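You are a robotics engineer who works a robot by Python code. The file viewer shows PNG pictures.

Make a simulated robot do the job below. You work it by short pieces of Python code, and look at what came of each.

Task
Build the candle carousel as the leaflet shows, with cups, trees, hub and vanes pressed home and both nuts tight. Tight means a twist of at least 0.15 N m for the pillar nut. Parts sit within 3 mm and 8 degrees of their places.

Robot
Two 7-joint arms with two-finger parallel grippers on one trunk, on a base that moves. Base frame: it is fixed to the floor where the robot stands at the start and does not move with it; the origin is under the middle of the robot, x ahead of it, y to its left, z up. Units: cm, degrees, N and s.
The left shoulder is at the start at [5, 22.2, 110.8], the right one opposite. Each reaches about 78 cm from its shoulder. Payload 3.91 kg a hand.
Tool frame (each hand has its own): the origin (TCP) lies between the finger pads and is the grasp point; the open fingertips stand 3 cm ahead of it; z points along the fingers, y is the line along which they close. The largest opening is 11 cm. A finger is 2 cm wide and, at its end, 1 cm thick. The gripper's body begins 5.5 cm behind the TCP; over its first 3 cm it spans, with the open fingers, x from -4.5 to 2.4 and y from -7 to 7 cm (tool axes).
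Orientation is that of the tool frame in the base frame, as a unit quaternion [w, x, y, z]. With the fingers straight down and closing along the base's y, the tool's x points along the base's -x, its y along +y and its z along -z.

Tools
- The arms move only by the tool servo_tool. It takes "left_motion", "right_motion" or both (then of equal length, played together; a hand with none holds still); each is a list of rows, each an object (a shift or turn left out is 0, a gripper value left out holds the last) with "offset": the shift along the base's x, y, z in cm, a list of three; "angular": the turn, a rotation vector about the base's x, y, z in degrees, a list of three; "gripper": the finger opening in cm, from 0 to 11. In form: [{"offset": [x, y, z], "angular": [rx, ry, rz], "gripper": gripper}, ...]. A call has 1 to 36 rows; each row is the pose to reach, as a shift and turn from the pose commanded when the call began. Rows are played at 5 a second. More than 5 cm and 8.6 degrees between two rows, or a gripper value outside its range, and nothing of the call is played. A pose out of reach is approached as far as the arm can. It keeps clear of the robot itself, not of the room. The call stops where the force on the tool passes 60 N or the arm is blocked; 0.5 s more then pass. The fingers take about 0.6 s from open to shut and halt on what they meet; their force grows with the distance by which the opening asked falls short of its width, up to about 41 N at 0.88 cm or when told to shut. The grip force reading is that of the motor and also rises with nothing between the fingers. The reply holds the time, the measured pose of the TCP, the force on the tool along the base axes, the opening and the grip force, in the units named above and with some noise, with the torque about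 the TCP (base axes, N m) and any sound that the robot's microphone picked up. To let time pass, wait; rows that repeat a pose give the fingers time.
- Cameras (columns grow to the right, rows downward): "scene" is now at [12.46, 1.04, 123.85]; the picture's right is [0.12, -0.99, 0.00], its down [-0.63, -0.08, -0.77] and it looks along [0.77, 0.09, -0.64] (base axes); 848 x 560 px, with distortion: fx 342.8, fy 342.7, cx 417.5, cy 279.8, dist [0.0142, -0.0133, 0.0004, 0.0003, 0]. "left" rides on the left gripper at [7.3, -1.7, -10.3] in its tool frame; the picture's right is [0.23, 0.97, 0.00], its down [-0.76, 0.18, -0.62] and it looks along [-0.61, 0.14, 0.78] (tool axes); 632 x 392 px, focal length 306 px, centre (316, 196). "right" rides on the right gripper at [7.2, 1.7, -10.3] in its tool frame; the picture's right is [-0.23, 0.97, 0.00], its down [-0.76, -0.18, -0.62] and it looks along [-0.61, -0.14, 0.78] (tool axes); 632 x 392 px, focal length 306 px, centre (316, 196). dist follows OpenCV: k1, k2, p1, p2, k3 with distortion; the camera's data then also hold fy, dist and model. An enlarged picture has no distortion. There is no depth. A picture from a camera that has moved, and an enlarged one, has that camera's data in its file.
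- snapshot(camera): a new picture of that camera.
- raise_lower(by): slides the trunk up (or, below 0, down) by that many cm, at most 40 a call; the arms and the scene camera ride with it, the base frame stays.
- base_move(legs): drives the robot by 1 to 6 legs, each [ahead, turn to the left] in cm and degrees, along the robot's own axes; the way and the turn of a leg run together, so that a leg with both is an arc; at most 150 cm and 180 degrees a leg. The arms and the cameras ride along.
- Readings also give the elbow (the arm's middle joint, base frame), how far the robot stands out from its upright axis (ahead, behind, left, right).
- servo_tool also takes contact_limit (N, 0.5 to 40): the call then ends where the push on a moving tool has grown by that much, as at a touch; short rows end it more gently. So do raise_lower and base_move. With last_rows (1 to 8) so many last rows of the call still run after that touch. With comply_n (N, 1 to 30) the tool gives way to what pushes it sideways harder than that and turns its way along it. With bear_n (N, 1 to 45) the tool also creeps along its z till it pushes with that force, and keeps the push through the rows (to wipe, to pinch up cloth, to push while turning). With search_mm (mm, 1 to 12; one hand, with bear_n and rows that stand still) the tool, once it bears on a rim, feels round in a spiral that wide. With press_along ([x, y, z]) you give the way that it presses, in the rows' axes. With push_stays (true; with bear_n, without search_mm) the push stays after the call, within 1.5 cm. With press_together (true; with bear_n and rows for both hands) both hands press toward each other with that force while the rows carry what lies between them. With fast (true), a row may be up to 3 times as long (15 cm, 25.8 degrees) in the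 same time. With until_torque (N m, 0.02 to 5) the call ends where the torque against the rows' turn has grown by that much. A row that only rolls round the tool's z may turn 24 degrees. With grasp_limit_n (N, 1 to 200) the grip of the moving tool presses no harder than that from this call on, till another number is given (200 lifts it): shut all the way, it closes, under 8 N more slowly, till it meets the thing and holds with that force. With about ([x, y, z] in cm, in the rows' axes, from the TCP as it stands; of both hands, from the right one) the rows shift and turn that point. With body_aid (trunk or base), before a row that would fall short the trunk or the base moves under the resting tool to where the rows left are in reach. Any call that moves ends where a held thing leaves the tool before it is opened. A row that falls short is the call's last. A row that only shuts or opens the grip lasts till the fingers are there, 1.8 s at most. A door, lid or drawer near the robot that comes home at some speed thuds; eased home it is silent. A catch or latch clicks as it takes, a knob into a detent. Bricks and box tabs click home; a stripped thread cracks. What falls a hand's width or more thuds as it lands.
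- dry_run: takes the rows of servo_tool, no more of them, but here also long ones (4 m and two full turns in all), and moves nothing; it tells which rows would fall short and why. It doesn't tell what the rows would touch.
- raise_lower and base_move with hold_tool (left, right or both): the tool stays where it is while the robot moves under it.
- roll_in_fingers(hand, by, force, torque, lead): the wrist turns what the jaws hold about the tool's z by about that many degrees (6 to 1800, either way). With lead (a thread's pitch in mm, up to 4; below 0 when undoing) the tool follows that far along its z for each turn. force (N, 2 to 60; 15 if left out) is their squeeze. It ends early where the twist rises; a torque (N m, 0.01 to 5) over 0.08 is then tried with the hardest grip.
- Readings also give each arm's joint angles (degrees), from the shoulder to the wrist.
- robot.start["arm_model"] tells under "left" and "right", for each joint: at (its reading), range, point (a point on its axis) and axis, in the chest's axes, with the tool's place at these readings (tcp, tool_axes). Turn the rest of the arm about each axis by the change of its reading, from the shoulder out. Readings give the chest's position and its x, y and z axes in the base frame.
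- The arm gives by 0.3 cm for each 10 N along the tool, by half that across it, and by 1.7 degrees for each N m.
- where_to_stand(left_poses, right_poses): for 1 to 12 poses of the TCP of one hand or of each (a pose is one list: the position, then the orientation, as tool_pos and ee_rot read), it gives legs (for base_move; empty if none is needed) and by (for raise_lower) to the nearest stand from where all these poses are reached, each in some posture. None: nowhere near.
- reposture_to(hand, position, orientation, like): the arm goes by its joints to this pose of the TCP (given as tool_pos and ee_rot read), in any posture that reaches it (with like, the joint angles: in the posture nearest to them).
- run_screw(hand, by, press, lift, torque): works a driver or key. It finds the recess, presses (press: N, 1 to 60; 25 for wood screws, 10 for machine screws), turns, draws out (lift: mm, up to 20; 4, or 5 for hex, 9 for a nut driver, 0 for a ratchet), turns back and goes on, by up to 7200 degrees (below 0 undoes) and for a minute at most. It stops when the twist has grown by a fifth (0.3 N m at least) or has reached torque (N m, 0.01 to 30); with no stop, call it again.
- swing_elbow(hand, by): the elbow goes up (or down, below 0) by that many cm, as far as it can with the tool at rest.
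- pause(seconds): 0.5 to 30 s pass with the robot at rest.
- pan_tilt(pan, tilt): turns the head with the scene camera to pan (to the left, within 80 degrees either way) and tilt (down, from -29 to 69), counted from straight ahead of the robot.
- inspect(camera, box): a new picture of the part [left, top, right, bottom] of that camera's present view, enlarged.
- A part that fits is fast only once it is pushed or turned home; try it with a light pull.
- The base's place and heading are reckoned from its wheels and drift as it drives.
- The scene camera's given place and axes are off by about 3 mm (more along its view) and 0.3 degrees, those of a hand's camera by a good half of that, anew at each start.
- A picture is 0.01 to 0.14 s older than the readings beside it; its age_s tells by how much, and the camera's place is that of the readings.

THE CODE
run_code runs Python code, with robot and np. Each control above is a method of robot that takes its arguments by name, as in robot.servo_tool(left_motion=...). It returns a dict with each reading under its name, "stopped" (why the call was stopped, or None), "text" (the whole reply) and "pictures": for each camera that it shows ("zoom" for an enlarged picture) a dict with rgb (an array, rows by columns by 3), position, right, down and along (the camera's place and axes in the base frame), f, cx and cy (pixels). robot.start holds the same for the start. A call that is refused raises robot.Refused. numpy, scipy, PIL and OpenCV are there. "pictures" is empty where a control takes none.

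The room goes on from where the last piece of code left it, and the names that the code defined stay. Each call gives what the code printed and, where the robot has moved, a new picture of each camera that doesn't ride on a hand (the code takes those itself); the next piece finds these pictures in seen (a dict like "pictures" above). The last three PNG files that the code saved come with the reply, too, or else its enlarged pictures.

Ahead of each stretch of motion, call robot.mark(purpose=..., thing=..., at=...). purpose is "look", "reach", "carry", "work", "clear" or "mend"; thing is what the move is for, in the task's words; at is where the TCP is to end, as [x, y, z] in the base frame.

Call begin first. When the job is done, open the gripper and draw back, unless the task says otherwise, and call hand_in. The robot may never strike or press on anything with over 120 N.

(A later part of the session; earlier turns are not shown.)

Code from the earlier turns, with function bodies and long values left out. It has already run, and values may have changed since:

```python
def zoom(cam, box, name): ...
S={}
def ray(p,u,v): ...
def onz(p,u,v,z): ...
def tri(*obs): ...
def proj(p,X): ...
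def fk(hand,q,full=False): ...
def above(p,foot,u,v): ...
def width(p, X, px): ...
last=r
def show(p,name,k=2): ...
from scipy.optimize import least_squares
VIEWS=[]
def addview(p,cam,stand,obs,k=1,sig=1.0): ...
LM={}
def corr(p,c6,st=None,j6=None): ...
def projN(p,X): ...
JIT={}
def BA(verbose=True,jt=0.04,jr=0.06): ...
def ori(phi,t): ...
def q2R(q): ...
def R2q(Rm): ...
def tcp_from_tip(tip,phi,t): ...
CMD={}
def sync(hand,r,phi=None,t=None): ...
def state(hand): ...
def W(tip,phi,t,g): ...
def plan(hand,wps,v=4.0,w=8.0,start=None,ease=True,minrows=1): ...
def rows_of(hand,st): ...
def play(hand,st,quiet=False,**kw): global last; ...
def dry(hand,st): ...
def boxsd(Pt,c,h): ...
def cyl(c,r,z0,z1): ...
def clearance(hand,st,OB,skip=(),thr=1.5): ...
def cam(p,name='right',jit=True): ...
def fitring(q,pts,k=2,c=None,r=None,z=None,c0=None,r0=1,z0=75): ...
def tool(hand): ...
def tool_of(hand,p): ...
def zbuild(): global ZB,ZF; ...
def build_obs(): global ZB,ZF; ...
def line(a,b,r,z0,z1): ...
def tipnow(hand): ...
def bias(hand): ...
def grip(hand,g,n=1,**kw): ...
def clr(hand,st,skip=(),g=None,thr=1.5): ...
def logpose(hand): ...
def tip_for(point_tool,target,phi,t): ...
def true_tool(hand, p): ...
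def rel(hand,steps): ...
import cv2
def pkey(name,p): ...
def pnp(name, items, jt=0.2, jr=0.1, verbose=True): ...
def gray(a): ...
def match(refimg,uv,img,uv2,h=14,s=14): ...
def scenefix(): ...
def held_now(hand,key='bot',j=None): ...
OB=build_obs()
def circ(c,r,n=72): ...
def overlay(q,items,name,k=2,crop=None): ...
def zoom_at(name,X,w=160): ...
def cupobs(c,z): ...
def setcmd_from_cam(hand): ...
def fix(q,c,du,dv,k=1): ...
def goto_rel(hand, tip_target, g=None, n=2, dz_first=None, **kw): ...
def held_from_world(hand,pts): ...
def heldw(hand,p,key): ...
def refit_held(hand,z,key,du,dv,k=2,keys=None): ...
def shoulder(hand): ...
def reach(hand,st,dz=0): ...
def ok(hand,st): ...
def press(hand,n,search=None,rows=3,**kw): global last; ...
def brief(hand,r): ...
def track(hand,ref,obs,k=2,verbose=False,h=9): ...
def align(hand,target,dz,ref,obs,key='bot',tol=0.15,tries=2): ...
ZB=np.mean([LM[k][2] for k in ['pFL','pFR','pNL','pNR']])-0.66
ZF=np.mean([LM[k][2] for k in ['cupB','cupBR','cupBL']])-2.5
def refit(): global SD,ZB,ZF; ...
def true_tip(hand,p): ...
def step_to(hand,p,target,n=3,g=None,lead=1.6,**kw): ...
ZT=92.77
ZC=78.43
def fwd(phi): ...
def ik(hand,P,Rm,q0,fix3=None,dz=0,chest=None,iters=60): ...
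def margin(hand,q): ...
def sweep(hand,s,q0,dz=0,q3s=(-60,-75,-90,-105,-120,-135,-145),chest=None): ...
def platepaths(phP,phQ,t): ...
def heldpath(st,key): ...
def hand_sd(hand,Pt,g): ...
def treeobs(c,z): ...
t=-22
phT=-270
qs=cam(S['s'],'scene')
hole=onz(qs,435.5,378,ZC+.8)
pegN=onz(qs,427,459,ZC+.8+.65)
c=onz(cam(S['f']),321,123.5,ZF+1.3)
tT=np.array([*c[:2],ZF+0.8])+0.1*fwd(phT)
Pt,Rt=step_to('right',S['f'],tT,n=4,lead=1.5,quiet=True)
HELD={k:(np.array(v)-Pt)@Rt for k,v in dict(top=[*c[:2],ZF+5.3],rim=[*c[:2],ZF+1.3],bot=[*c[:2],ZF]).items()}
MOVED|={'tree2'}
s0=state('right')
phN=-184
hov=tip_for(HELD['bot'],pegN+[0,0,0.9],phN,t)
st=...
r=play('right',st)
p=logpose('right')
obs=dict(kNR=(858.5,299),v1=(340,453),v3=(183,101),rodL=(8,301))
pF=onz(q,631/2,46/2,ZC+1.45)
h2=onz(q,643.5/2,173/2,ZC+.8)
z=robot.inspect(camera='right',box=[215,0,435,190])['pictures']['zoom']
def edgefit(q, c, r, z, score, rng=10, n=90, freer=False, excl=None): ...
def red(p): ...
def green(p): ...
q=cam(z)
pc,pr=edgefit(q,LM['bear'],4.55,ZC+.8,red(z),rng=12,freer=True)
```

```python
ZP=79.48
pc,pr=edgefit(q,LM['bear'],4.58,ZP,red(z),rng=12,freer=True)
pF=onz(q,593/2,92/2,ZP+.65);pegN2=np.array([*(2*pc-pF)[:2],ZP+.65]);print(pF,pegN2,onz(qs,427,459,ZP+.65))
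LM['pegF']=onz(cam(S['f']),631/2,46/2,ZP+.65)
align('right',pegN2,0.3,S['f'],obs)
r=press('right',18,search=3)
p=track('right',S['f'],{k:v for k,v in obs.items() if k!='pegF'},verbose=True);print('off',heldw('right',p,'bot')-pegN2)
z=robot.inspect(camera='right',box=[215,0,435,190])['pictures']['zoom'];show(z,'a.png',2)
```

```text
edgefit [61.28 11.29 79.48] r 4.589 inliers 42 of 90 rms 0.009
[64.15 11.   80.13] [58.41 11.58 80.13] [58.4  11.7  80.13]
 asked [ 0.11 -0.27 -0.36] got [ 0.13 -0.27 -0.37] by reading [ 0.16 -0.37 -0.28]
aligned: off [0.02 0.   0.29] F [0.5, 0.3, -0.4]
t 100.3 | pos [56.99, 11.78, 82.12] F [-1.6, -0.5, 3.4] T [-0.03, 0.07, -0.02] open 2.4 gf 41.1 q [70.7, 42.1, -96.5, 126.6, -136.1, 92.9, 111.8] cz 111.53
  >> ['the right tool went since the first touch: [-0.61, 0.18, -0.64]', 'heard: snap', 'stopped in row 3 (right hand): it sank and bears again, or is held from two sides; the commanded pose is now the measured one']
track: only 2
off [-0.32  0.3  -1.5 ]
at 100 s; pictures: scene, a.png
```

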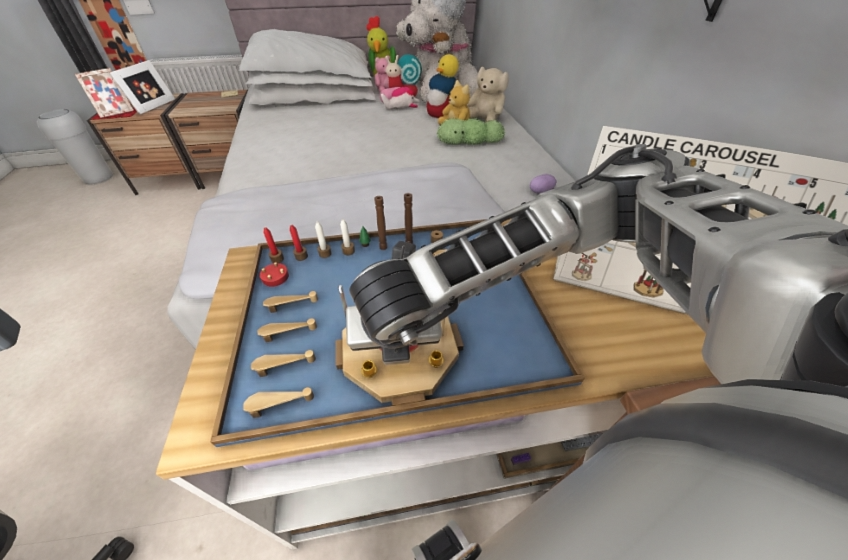

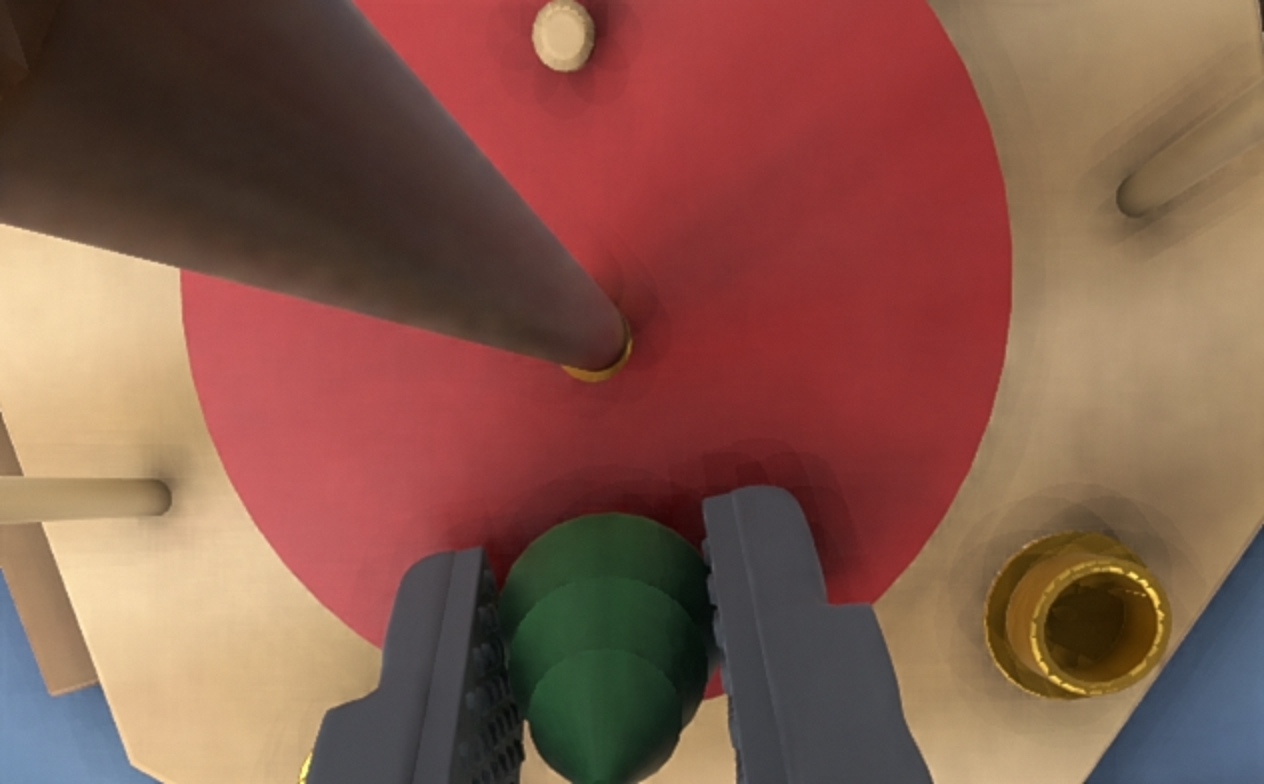

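```python
robot.mark(purpose="clear",thing="first tree",at=(CMD['right']['P']+[-1.5,1,9]).tolist())
r=grip('right',3.8,n=2,quiet=True)
s0=state('right')
st=plan('right',[W(s0[:3]+[-0.2,0,2.5],-184,-22,3.8),W(s0[:3]+[-1.3,0.6,9],-184,-22,3.8)],v=3)
print(clr('right',st,skip=['plate']))
r=play('right',st);p=logpose('right');S['f']=p;show(p,'right.png')
S['s']=zoom_at('scene',LM['bear']+[0,0,5],130);show(S['s'],'a.png',1)
```

```text
{}
t 102.9 | pos [55.82, 12.24, 91.0] F [-0.4, 0.4, -0.6] T [-0.02, 0.01, -0.01] open 3.79 gf 0.1 q [79.1, 42.2, -85.5, 132.3, -118.8, 101.5, 110.9] cz 111.55
  cmd-meas [0.   0.11 0.18] [-0.23  0.26 -0.41]
vs cmd: read [-0.   -0.11 -0.18] cam [-0.13 -0.01 -0.26] fk [ 0.1  -0.09 -0.09] rot cam [ 0.27 -0.27  0.41]
at 103 s; pictures: scene, right.png, a.png
```

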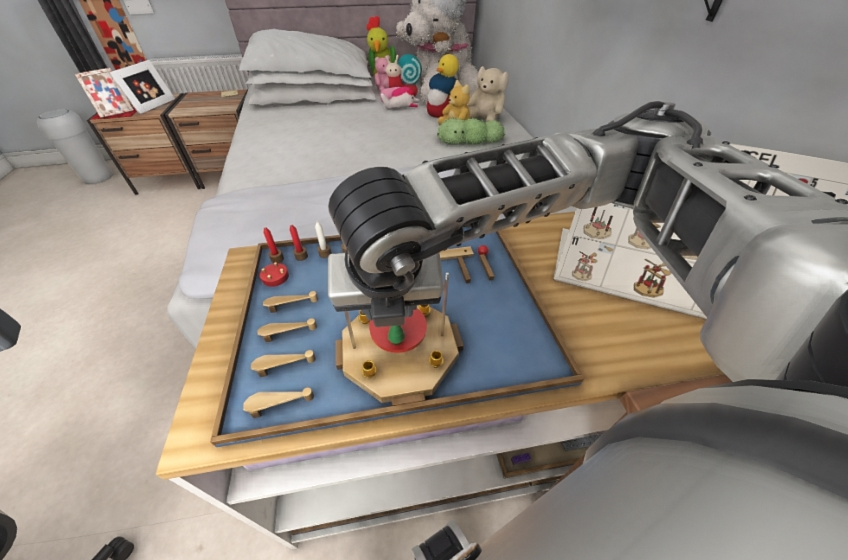

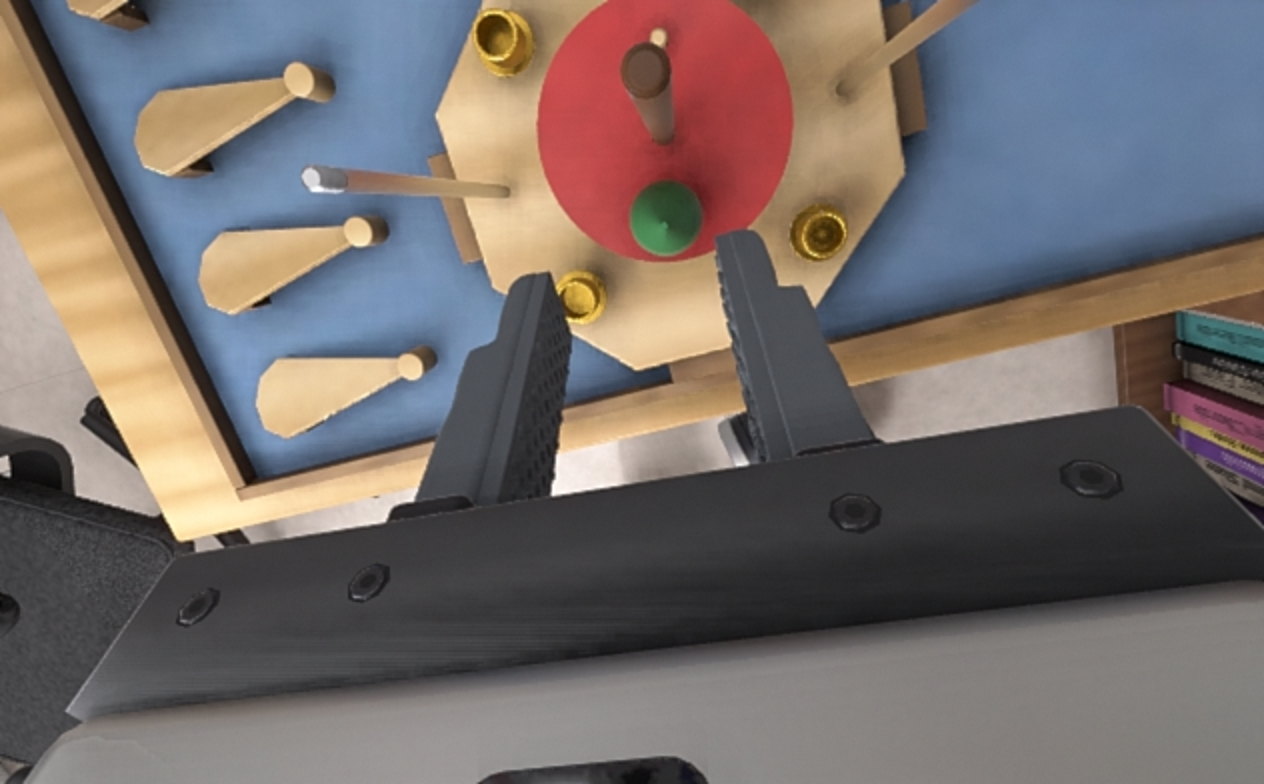

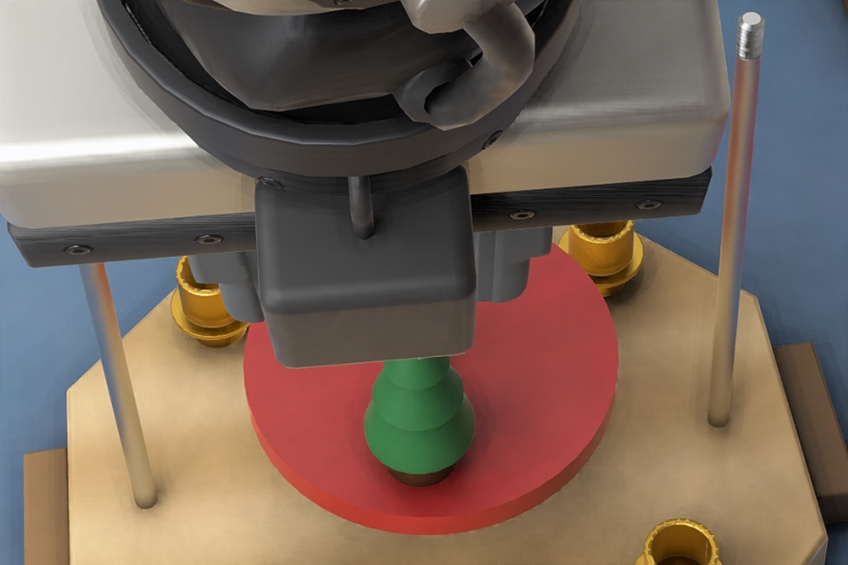

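```python
obs=dict(kFL=(497,36),kNL=(579,297),kNR=(822,232),rodL=(313,179),v1=(412,365),v2=(359,232),v3=(299,80))
j=pnp('right',[(S['f'],obs,2)],jt=0.12,jr=0.08);addview(S['f'],'right',1,obs,k=2,sig=0.7)
q=cam(S['f']);pc,pr=edgefit(q,LM['bear'],4.58,ZP,red(S['f']),rng=5,freer=True)
pegF=onz(q,659/2,37/2,ZP+.65);tipN=onz(q,662/2,225/2,ZP+5.3);spt=onz(q,644/2,68/2,ZT+.2);print(pegF,tipN,spt)
OB['tree2']=treeobs(2*pc-pegF,ZP)
t=-42;ph1=-184.8
t1=np.array([*LM['tree1'][:2],ZF+2.45])+0.45*fwd(ph1)
pre=t1+[-4.6,0,2.6]
st=plan('right',[W([58,14.5,93.5],-184,-24,3),W([65,17,94.5],-184,-28,2.5),W([77,17.8,87],-184,-36,2.5),W(pre,ph1,t,2.5)])
print(len(st),clr('right',st,thr=2),reach('right',st))
fin=np.array([W(pre+(t1-pre)*k,ph1,t,2.5) for k in (0,.25,.5,.75,1)])
print(clr('right',fin,thr=1.5),reach('right',fin))
def seg_d(Pt,a,b):
    u=np.clip((Pt-a)@(b-a)/((b-a)@(b-a)),0,1);return np.linalg.norm(Pt-(a+u[:,None]*(b-a)),axis=1).min()
def armclr(hand,st,q=None):
    q=np.array(last[hand+'_joint angles']) if q is None else q;out=[]
    pts=np.vstack([OB[k] for k in OB if k in('spin','rodL','rodR','pilL','pilR','top')])
    for s in st:
        q,e,el,wr=ik(hand,tcp_from_tip(s[:3],s[3],s[4]),ori(s[3],s[4]),q);out.append(round(float(min(seg_d(pts,el,wr),seg_d(pts,shoulder(hand),el))-5),1))
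    print('arm clear',min(out),'end q',np.round(q),'elbow',np.round(el));return q
qq=armclr('right',np.vstack([st,fin]))
ph2=-27;t2=np.array([*pegF[:2],ZP+2.45])+0.45*fwd(ph2)
car=plan('right',[W(pre,ph1,t,2),W([82,14,82],-160,t,2),W([74,8,86],-100,t,2),W([68,9,86],-50,t,2),W(t2+[0,0,1.5],ph2,t,2)],start=fin[-1])
print(len(car),clr('right',np.vstack([car,[W(t2,ph2,t,2)]]),thr=2,skip=['tree1']),reach('right',car));armclr('right',car,qq)
allr=np.vstack([st[::2],[fin[0],fin[-1]],car[1::2],[W(t2,ph2,t,2)]])
r=robot.dry_run(right_motion=rows_of('right',allr));print(len(st[::2]),len(allr),r['text'])
```

```text
pnp right [-0.08 -0.1   0.26  0.05 -0.   -0.07] rms px 0.87 n 7 max 1.83
edgefit [61.27 11.3  79.48] r 4.613 inliers 69 of 90 rms 0.019
[64.14 10.89 80.13] [58.19 11.63 84.78] [60.72 11.09 92.97]
12 {('spin', 'finger'): (1.55, 1.3), ('pilL', 'finger'): (1.63, 11.0), ('c4', 'finger'): (1.66, 11.0)} [27.9 29.4 32.3 34.9 37.1 39.1 41.1 43.2 45.5 47.9 50.5 51.5]
{('tree1', 'finger'): (0.19, 4.0), ('c4hold', 'finger'): (0.19, 3.3), ('pilL', 'finger'): (0.34, 4.0), ('c4', 'finger'): (0.4, 3.0), ('pilL', 'body'): (0.99, 4.0)} [51.5 52.6 53.8 54.9 56.1]
arm clear 1.7 end q [  70.   17.  -93.   42. -140.   50.   75.] elbow [ 58.  -2. 102.]
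23 {('c4hold', 'finger'): (0.67, 0.0), ('pilL', 'finger'): (0.82, 0.0), ('spin', 'finger'): (0.82, 22.0), ('c4', 'finger'): (0.85, 0.0), ('plate', 'finger'): (2.0, 23.0)} [54.1 50.7 47.4 45.4 43.8 42.4 41.5 41.  40.9 41.2 41.8 42.6 43.5 44.5
 45.6 46.7 47.7 48.6 49.2 49.7 50.  50.3 50.4]
arm clear 1.7 end q [  79.   43.  -95.   69.  -53.   89. -111.] elbow [ 59. -15. 107.]
6 20 every row is in reach
at 103 s; pictures: scene
```

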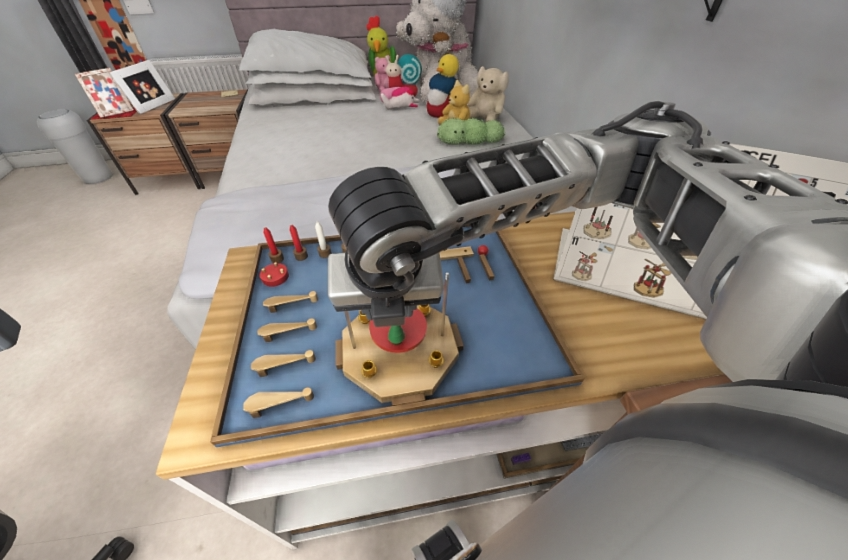

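```python
pre=t1+[-4.7,0,3.4]
st=plan('right',[W([57.5,14.5,94],-184,-24,3),W([65,17,95],-184,-28,2.5),W([77,17.8,87.5],-184,-36,2.5),W(pre,ph1,t,2.5)])
print(len(st),clr('right',st,thr=2))
robot.mark(purpose="reach",thing="second tree",at=tcp_from_tip(t1,ph1,t).tolist())
r=play('right',st);p=logpose('right');S['f']=p;print(r['right_elbow'])
overlay(cam(p),[(LM['tree1'],.1,'cyan'),(LM['tree1']*[1,1,0]+[0,0,ZF+1.2],1.27,'cyan'),(LM['pilL'],.92,'cyan'),(LM['c4'],.1,'cyan')],'right.png')
```

```text
12 {('pilL', 'finger'): (1.7, 11.0), ('c4', 'finger'): (1.72, 11.0)}
t 105.8 | pos [84.0, 17.82, 80.94] F [-0.1, 0.5, 0.4] T [0.0, -0.04, 0.01] open 2.53 gf 0.0 q [77.4, 25.7, -101.4, 66.7, -139.3, 60.7, 87.3] cz 111.39
  cmd-meas [-0.08 -0.   -0.03] [ 0.23 -0.06 -0.28]
vs cmd: read [0.08 0.   0.03] cam [-0.24  0.02 -0.1 ] fk [ 0.08 -0.04 -0.01] rot cam [-0.12  0.09  0.3 ]
[59.3, -6.46, 104.76]
at 106 s; pictures: scene, right.png
```

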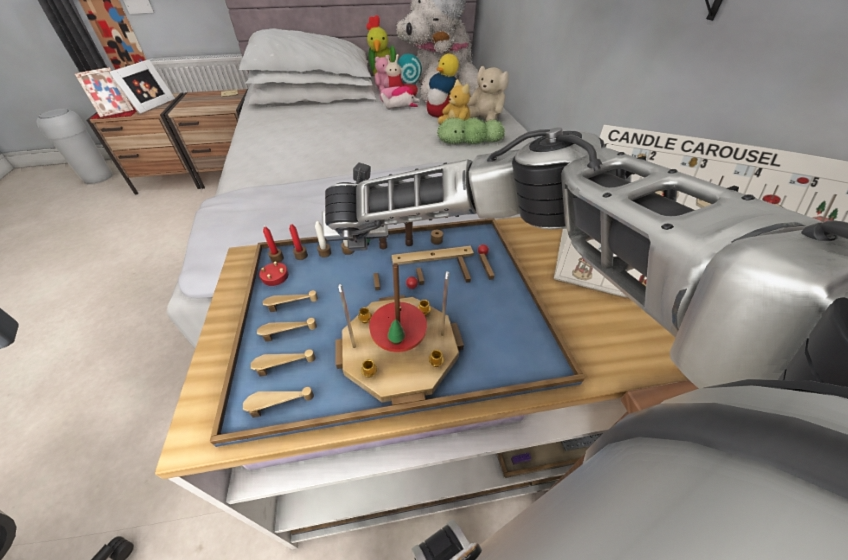

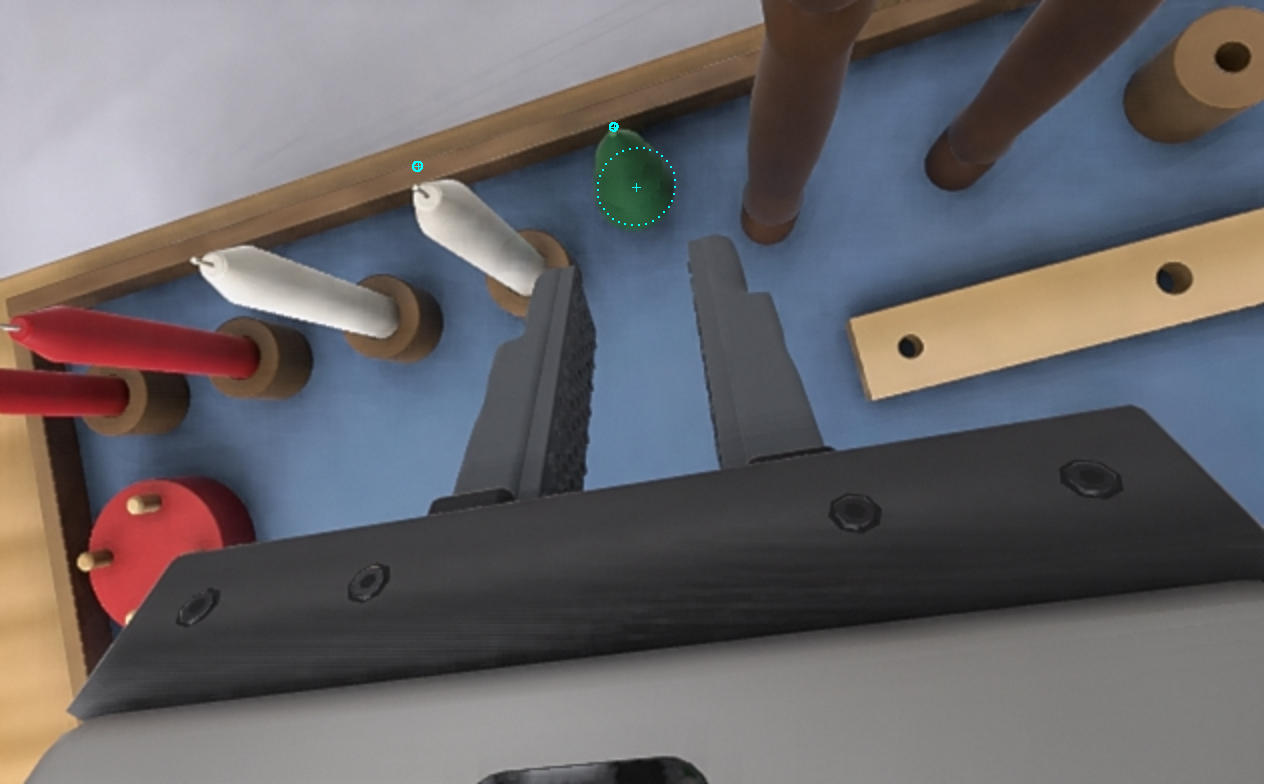

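```python
obs=dict(bL=(909.5,346),bC=(1174,278),h2=(134,506),h1=(85,562),c4=(414,188),c3=(194,261),tree1=(613,135))
addview(S['f'],'right',1,obs,k=2,sig=0.7)
# the top view after the first tree fitted badly; keep it out until the base is rechecked
VIEWS[:]=[v for v in VIEWS if not('kFL' in v['obs'] and 'kNL' in v['obs'])]
keep={k:LM[k].copy() for k in ['bear']}
refit();print(ZB,ZF,{k:LM[k] for k in ['tree1','pilL','c4','c3','bear']},JIT[pkey('right',S['f'])])
z=zoom_at('right',LM['tree1']-[0.8,0,3],260);S['g']=z
fl=lambda n,h:LM[n]*[1,1,0]+[0,0,ZF+h]
overlay(cam(z),[(fl('tree1',1.2),1.27,'cyan'),(fl('tree1',2.6),1.03,'yellow'),(fl('pilL',0),.9,'cyan'),(fl('pilL',6),.9,'cyan'),(fl('c4',6),.7,'red'),(fl('c4',2),1.4,'red')],'a.png',k=2)
print(true_tip('right',S['f'])[0])
scenefix()
```

```text
74.76682029044773 72.79659882417674 {'tree1': array([90.1 , 17.84, 78.13]), 'pilL': array([88.72, 13.78, 85.85]), 'c4': array([88.09, 21.63, 81.79]), 'c3': array([87.61, 26.81, 81.8 ]), 'bear': array([61.35, 11.39, 76.98])} [ 0.06 -0.05 -0.02 -0.05 -0.   -0.02]
[85.74 17.78 78.56]
pnp scene [-0.04 -0.   -0.02  0.05  0.05 -0.04] rms px 0.22 n 23 max 0.9
at 106 s; pictures: a.png
```

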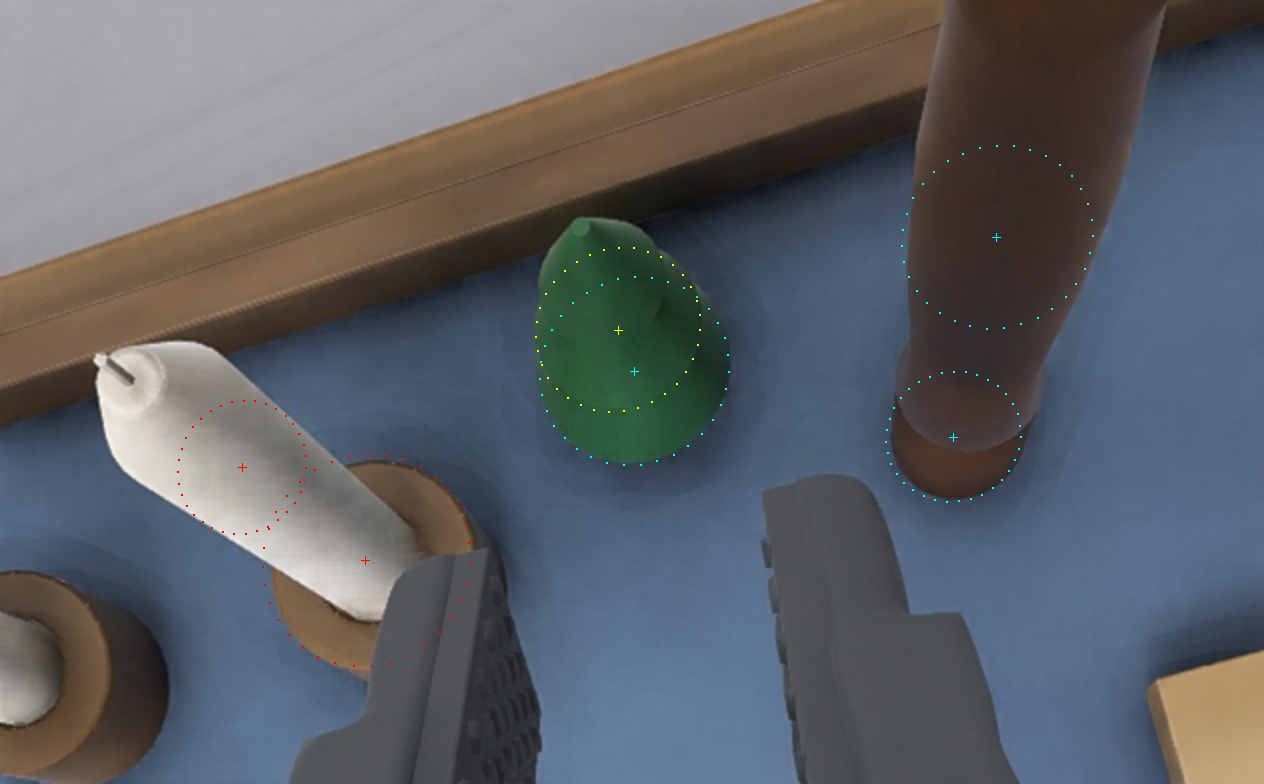

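```python
for n in ['c4','c3']: OB[n]=cyl(LM[n],.7,ZF,ZF+8.8);OB[n+'hold']=cyl(LM[n],1.4,ZF,ZF+2)
OB['pilL']=cyl(LM['pilL'],.92,ZF,LM['pilL'][2]);OB['tree1']=treeobs(LM['tree1'],ZF)
t1=np.array([*LM['tree1'][:2],ZF+2.45])+0.45*fwd(ph1)
tp,Rt=true_tip('right',S['f']);d=t1-tp
st=rel('right',[[d[0]*a,d[1],d[2]*b] for a,b in [(.2,.12),(.45,.33),(.68,.58),(.87,.82),(1,1)]])
r=play('right',st,contact_limit=3)
p=track('right',S['f'],obs,verbose=True);print('tip err',true_tip('right',p)[0]-t1)
assert not r['stopped']
Pt,Rt=true_tool('right',p)
z=zoom_at('right',LM['tree1']-[0.8,0,3],260);show(z,'a.png',1)
r=grip('right',0)
HELD={k:(np.array(v)-Pt)@Rt for k,v in dict(top=LM['tree1'],rim=fl('tree1',1.2),bot=fl('tree1',0)).items()};print(HELD)
JIT[pkey('right',robot.snapshot(camera='right')['pictures']['right'])]=JIT.get(pkey('right',p),np.zeros(6))
z=zoom_at('right',fl('tree1',3),110);S['g0']=z
overlay(cam(z),[(heldw('right',z,'top'),.1,'cyan'),(heldw('right',z,'rim'),1.27,'cyan')],'b.png',k=1)
```

```text
t 108.5 | pos [88.77, 17.77, 77.59] F [0.1, 0.6, -0.9] T [0.0, 0.02, -0.05] open 2.53 gf 0.0 q [72.9, 16.3, -99.8, 41.5, -134.6, 48.6, 76.0] cz 111.39
  cmd-meas [-0.04  0.1   0.01] [ 0.19 -0.27 -0.17]
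track: only 0
tip err [0.11 0.11 0.02]
t 109.1 | pos [88.76, 17.8, 77.58] F [-1.1, 0.1, 0.7] T [-0.01, 0.0, 0.04] open 2.2 gf 41.1 q [72.8, 16.3, -99.8, 41.5, -134.6, 48.6, 76.0] cz 111.39
  cmd-meas [-0.03  0.07  0.02] [ 0.19 -0.27 -0.17]
{'top': array([1.49, 0.12, 0.49]), 'rim': array([-1.27,  0.11,  3.57]), 'bot': array([-2.07,  0.1 ,  4.46])}
at 109 s; pictures: scene, a.png, b.png
```

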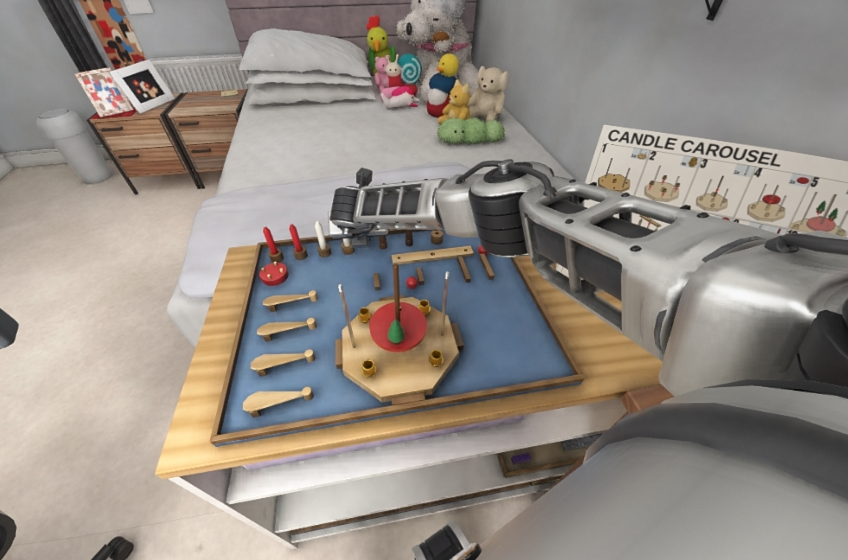

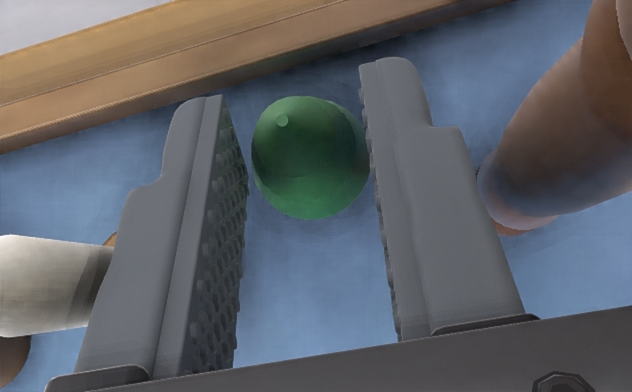

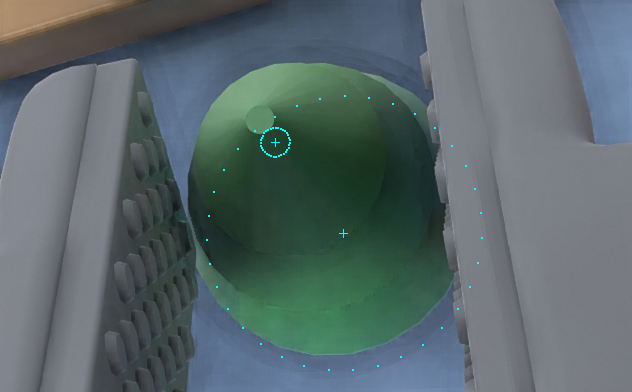

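```python
refit_held('right',S['g0'],'top',-15,-22.5,k=1,keys=['top']);refit_held('right',S['g0'],'rim',-12,-15,k=1,keys=['rim'])
HELD['bot']=HELD['rim']-(HELD['top']-HELD['rim'])*1.2/4.1;print(HELD)
MOVED|={'tree1'};del OB['tree1']
s0=state('right');ph2=-27
hov=tip_for(HELD['bot'],pegF+[0,0,1.0],ph2,t)
robot.mark(purpose="carry",thing="second tree to the plate's far peg",at=tcp_from_tip(hov-[0,0,1.7],ph2,t).tolist())
st1=rel('right',[[-.3,0,.7],[-1.5,0,1.9],[-3.2,0,3.1],[-5.2,0,4.3]])
st=np.vstack([st1,plan('right',[W([81,14.5,82.5],-160,t,0),W([74,8.5,86],-100,t,0),W([68.5,9,86],-50,t,0),W(hov,ph2,t,0)],start=st1[-1])])
print(len(st),clr('right',st,g=2.2,thr=1.6),reach('right',st).max());armclr('right',st);ok('right',st)
r=play('right',st);p=logpose('right');S['f']=p;show(p,'right.png');print(r['right_elbow'])
z=zoom_at('right',heldw('right',p,'rim'),110);S['g']=z
overlay(cam(z),[(heldw('right',z,'top'),.1,'cyan'),(heldw('right',z,'rim'),1.27,'cyan')],'a.png',k=1)
S['s']=zoom_at('scene',LM['bear']+[1,0,5],90);show(S['s'],'b.png',1)
```

```text
held shift [ 0.13 -0.08  0.12]
held shift [ 0.12 -0.09  0.11]
{'top': array([1.62, 0.04, 0.61]), 'rim': array([-1.15,  0.02,  3.67]), 'bot': array([-1.96,  0.02,  4.57])}
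25 {('c4', 'finger'): (0.41, 0.0), ('pilL', 'finger'): (0.51, 0.0), ('spin', 'finger'): (0.9, 24.0), ('c4hold', 'finger'): (1.01, 0.0), ('pilL', 'body'): (1.15, 0.0)} 55.6
arm clear 2.5 end q [  83.   43. -100.   70.  -50.   88. -112.] elbow [ 59. -15. 108.]
t 114.5 | pos [65.49, 10.19, 85.64] F [-0.5, 0.9, -0.5] T [-0.01, 0.0, -0.02] open 2.2 gf 41.2 q [82.8, 42.6, -100.9, 69.3, -49.3, 87.8, -112.7] cz 111.41
  cmd-meas [0.12 0.08 0.2 ] [-0.12 -0.02 -0.29]
vs cmd: read [-0.12 -0.08 -0.2 ] cam [-0.   -0.   -0.16] fk [ 0.06  0.04 -0.06] rot cam [0.09 0.12 0.24]
[59.16, -14.98, 108.01]
at 115 s; pictures: scene, right.png, a.png, b.png
```

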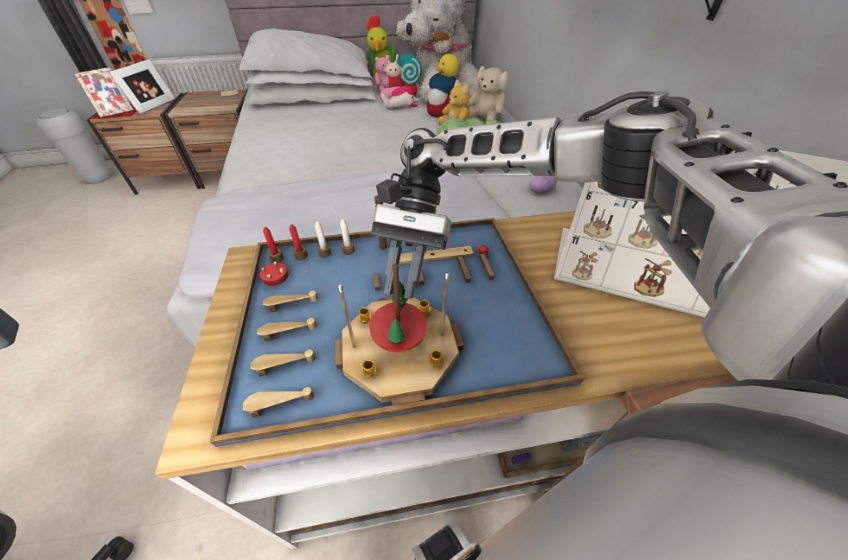

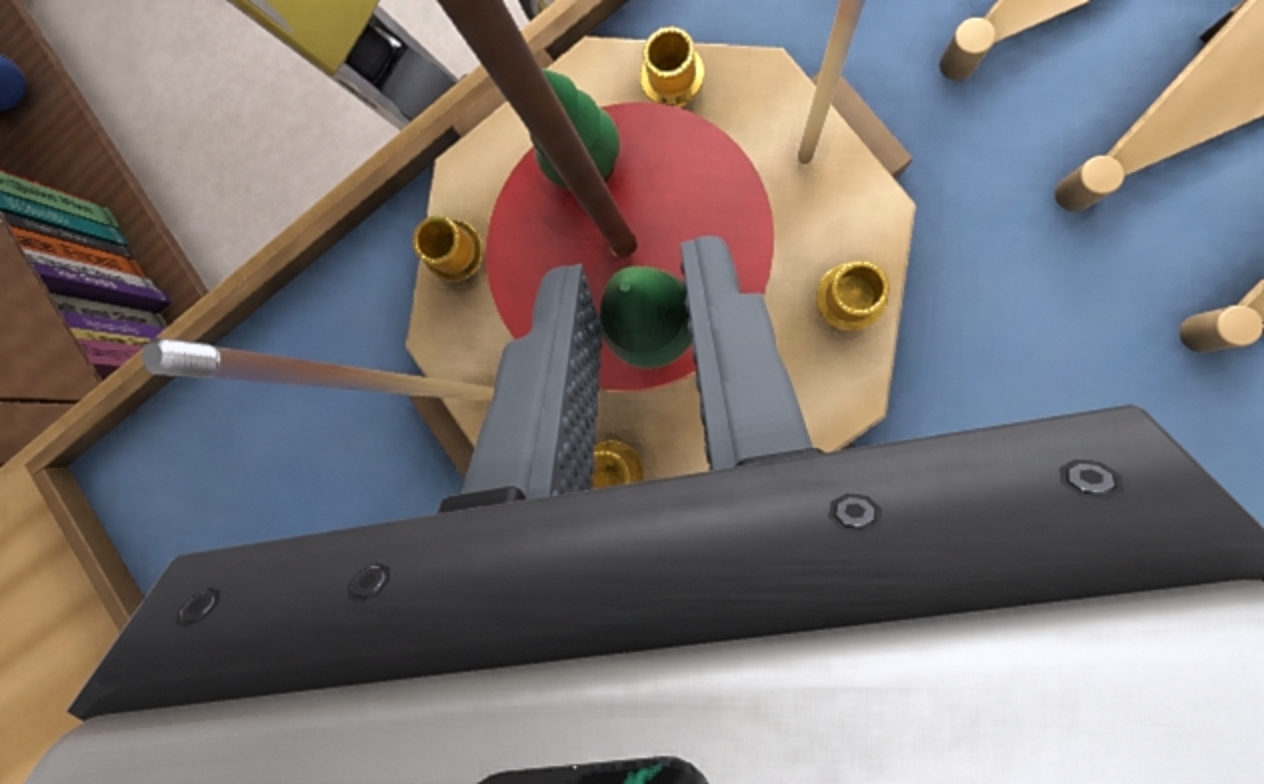

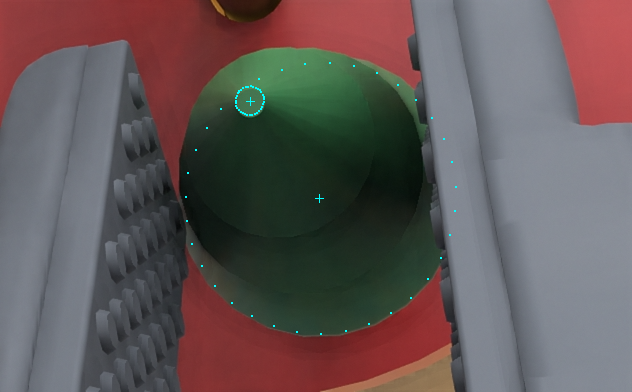

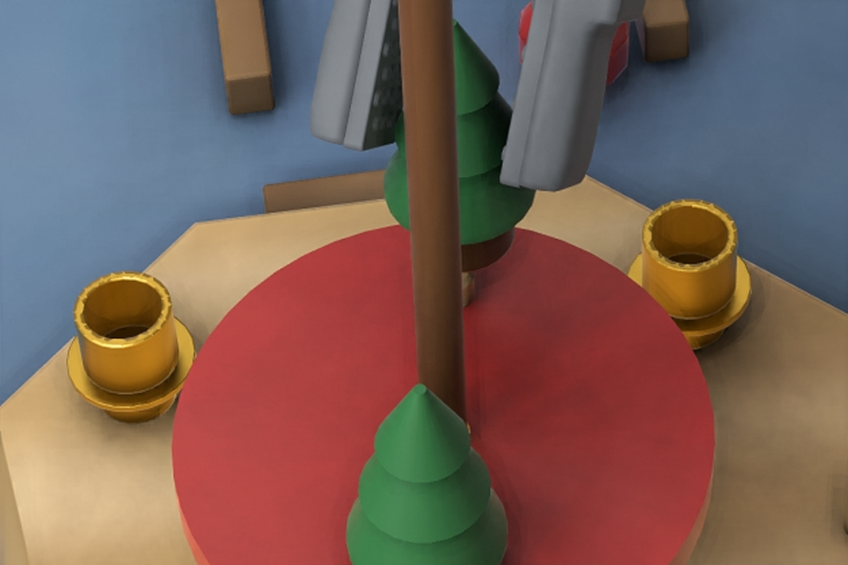

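```python
vec=pegF-pc
obs=dict(kNL=(668,50),kNR=(436,238),kFL=(862,288),rodR=(152,358),v2=(975,35),v3=(1104,175),v4=(1240,326))
j=pnp('right',[(S['f'],obs,2)],jt=0.12,jr=0.08)
q=cam(S['f']);print({n:np.round(np.array(uv)/2-projN(q,LM[n]),1).tolist() for n,uv in obs.items()})
z=robot.inspect(camera='right',box=[225,35,405,205])['pictures']['zoom']
pc2,pr=edgefit(cam(z),LM['bear'],4.58,ZP,red(z),rng=12,freer=True)
pegF2=pc2+vec;print(pegF2,heldw('right',S['f'],'bot')-pegF2)
scenefix();qs=cam(S['s'],'scene')
print('scene: peg',projN(qs,pegF2-[0,0,.3]),'rim',projN(qs,heldw('right',S['f'],'rim')),'top',projN(qs,heldw('right',S['f'],'top')),'kFL',projN(qs,LM['kFL']),'kFR',projN(qs,LM['kFR']))
edgefit(qs,LM['bear'],4.58,ZP,red(S['s']),rng=12,freer=True)
overlay(qs,[(pc2,4.58,'cyan'),(LM['kFL'],.9,'cyan'),(LM['kFR'],.9,'cyan'),(pegF2-[0,0,.65],.3,'cyan')],'a.png',k=1)
```

```text
pnp right [ 0.13 -0.1  -0.1   0.03 -0.1   0.08] rms px 0.54 n 7 max 1.15
{'kNL': [0.3, -0.7], 'kNR': [0.6, -1.1], 'kFL': [0.8, 0.2], 'rodR': [-0.2, 0.2], 'v2': [-0.8, 0.1], 'v3': [0.2, 0.1], 'v4': [-0.6, 0.3]}
edgefit [61.38 11.35 79.48] r 4.557 inliers 55 of 90 rms 0.017
[64.25 10.94 80.13] [ 0.04 -0.15  0.74]
pnp scene [-0.06 -0.01 -0.05  0.07  0.02 -0.05] rms px 0.15 n 20 max 0.33
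scene: peg [458.04 276.55] rim [461.03 188.95] top [450.35  19.08] kFL [122.97 308.1 ] kFR [689.1  233.46]
edgefit [61.26 11.37 79.48] r 4.584 inliers 44 of 90 rms 0.018
at 115 s; pictures: a.png
```

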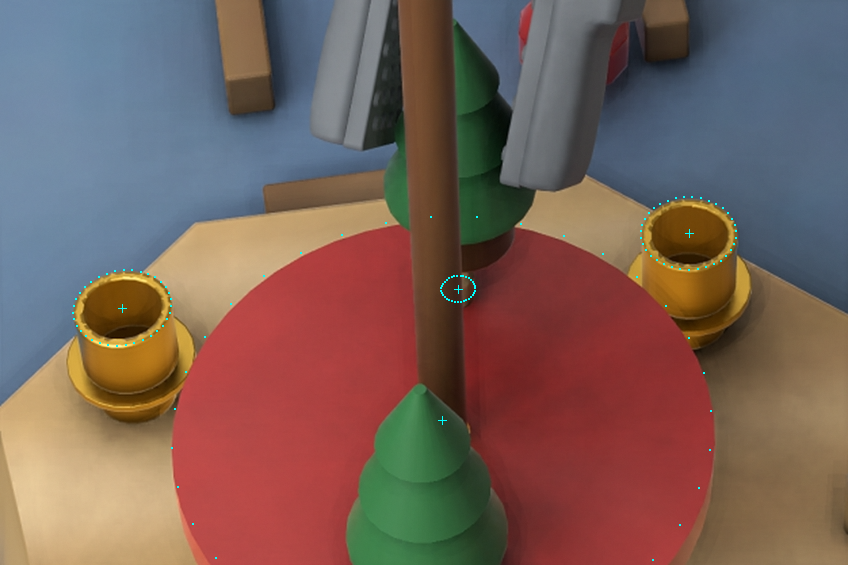

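```python
align('right',pegF2+[0,-0.02,0],0.2,S['f'],obs)
r=press('right',11,search=2)
p=track('right',S['f'],obs,verbose=True);print('off',heldw('right',p,'bot')-pegF2)
z=zoom_at('right',heldw('right',p,'rim'),160);show(z,'a.png',1)
S['s']=zoom_at('scene',LM['bear']+[1,0,5],90);show(S['s'],'b.png',1)
```

```text
asked [-0.04  0.12 -0.55] got [ 0.01  0.1  -0.51] by reading [ 0.06  0.1  -0.52]
aligned: off [ 0.05 -0.02  0.24] F [-0.7, -0.2, 0.0]
t 132.7 | pos [65.81, 10.35, 83.55] F [2.8, -0.1, 7.4] T [0.04, 0.04, -0.03] open 2.17 gf 41.5 q [78.8, 41.2, -97.9, 66.4, -52.1, 88.0, -114.8] cz 111.42
  >> ['the right tool went since the first touch: [0.07, 0.0, -0.12]']
track: only 0
off [ 0.21 -0.02 -1.2 ]
at 133 s; pictures: scene, a.png, b.png
```

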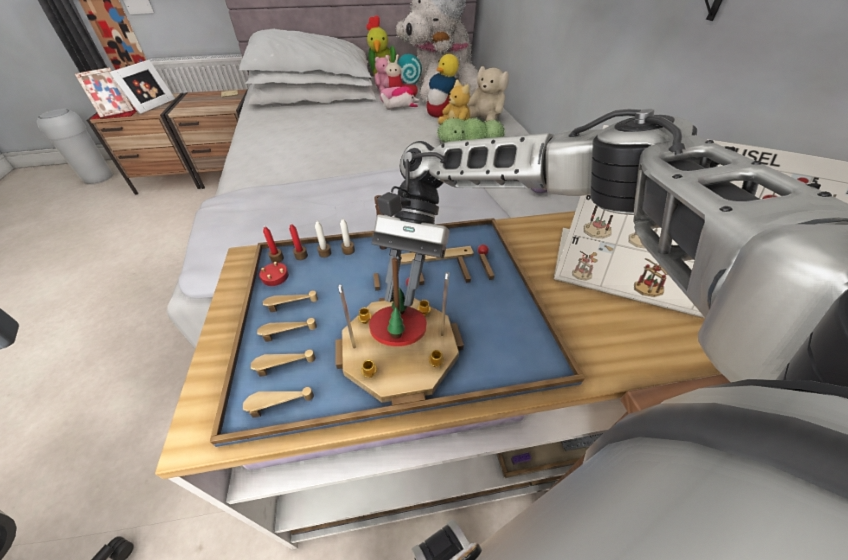

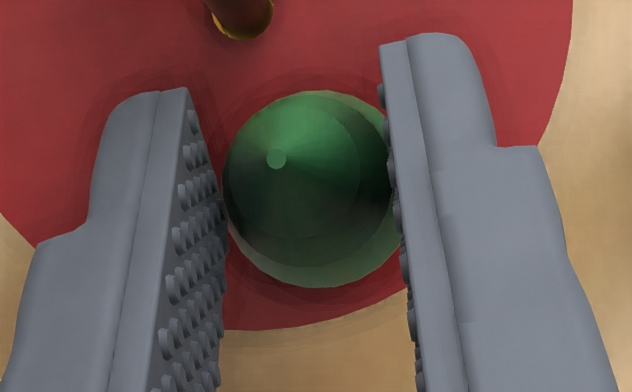

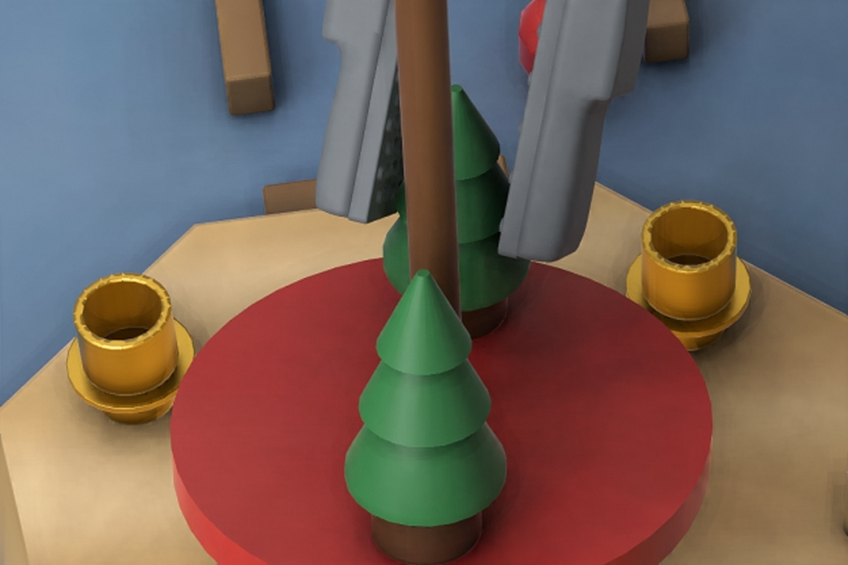

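```python
robot.mark(purpose="work",thing="second tree, pressed home",at=(CMD['right']['P']-[0,0,0.3]).tolist())
r=press('right',19,rows=7)
z=zoom_at('right',heldw('right',robot.snapshot(camera='right')['pictures']['right'],'rim'),160);show(z,'a.png',1)
S['s']=zoom_at('scene',LM['bear']+[1,0,5],90);show(S['s'],'b.png',1)
```

```text
t 134.4 | pos [66.2, 10.24, 83.49] F [7.3, -2.6, 18.5] T [0.0, 0.19, 0.0] open 2.15 gf 41.1 q [78.2, 40.6, -97.7, 64.7, -51.7, 88.3, -115.2] cz 111.4
at 134 s; pictures: scene, a.png, b.png
```

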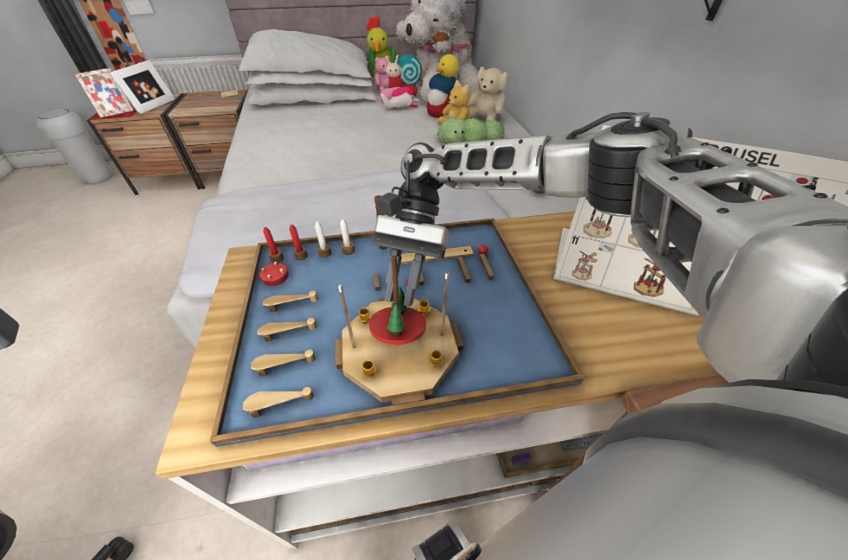

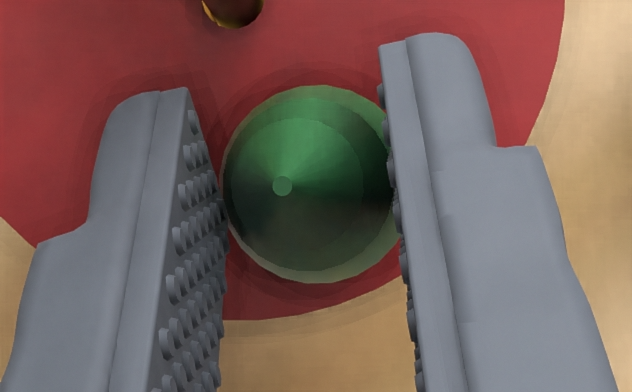

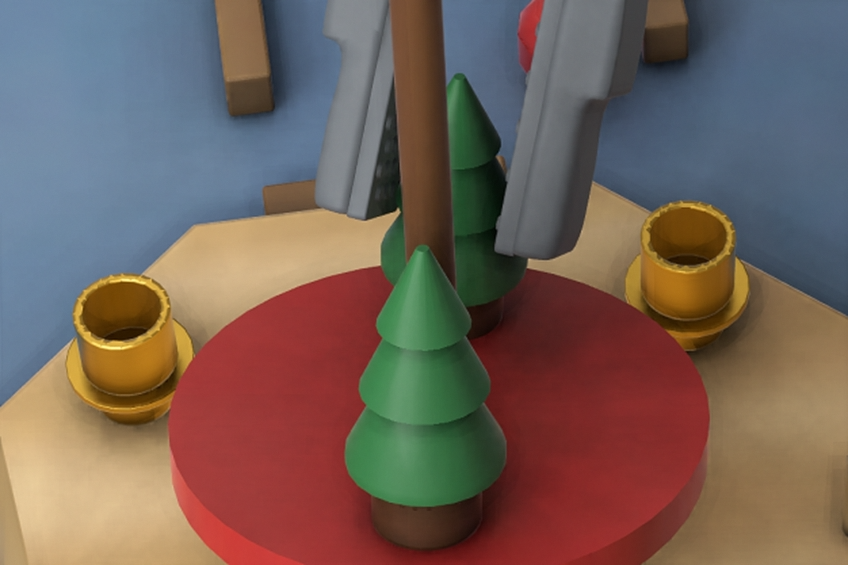

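```python
scenefix();qs=cam(S['s'],'scene')
p=robot.snapshot(camera='right')['pictures']['right'];show(p,'right.png');S['f2']=p
z=zoom_at('right',heldw('right',p,'rim'),160);S['g']=z
print(z['cx'],z['cy'])
```

```text
pnp scene [-0.02 -0.04 -0.    0.08  0.07 -0.04] rms px 0.19 n 18 max 0.51
284.4 340.2
at 134 s; pictures: right.png
```

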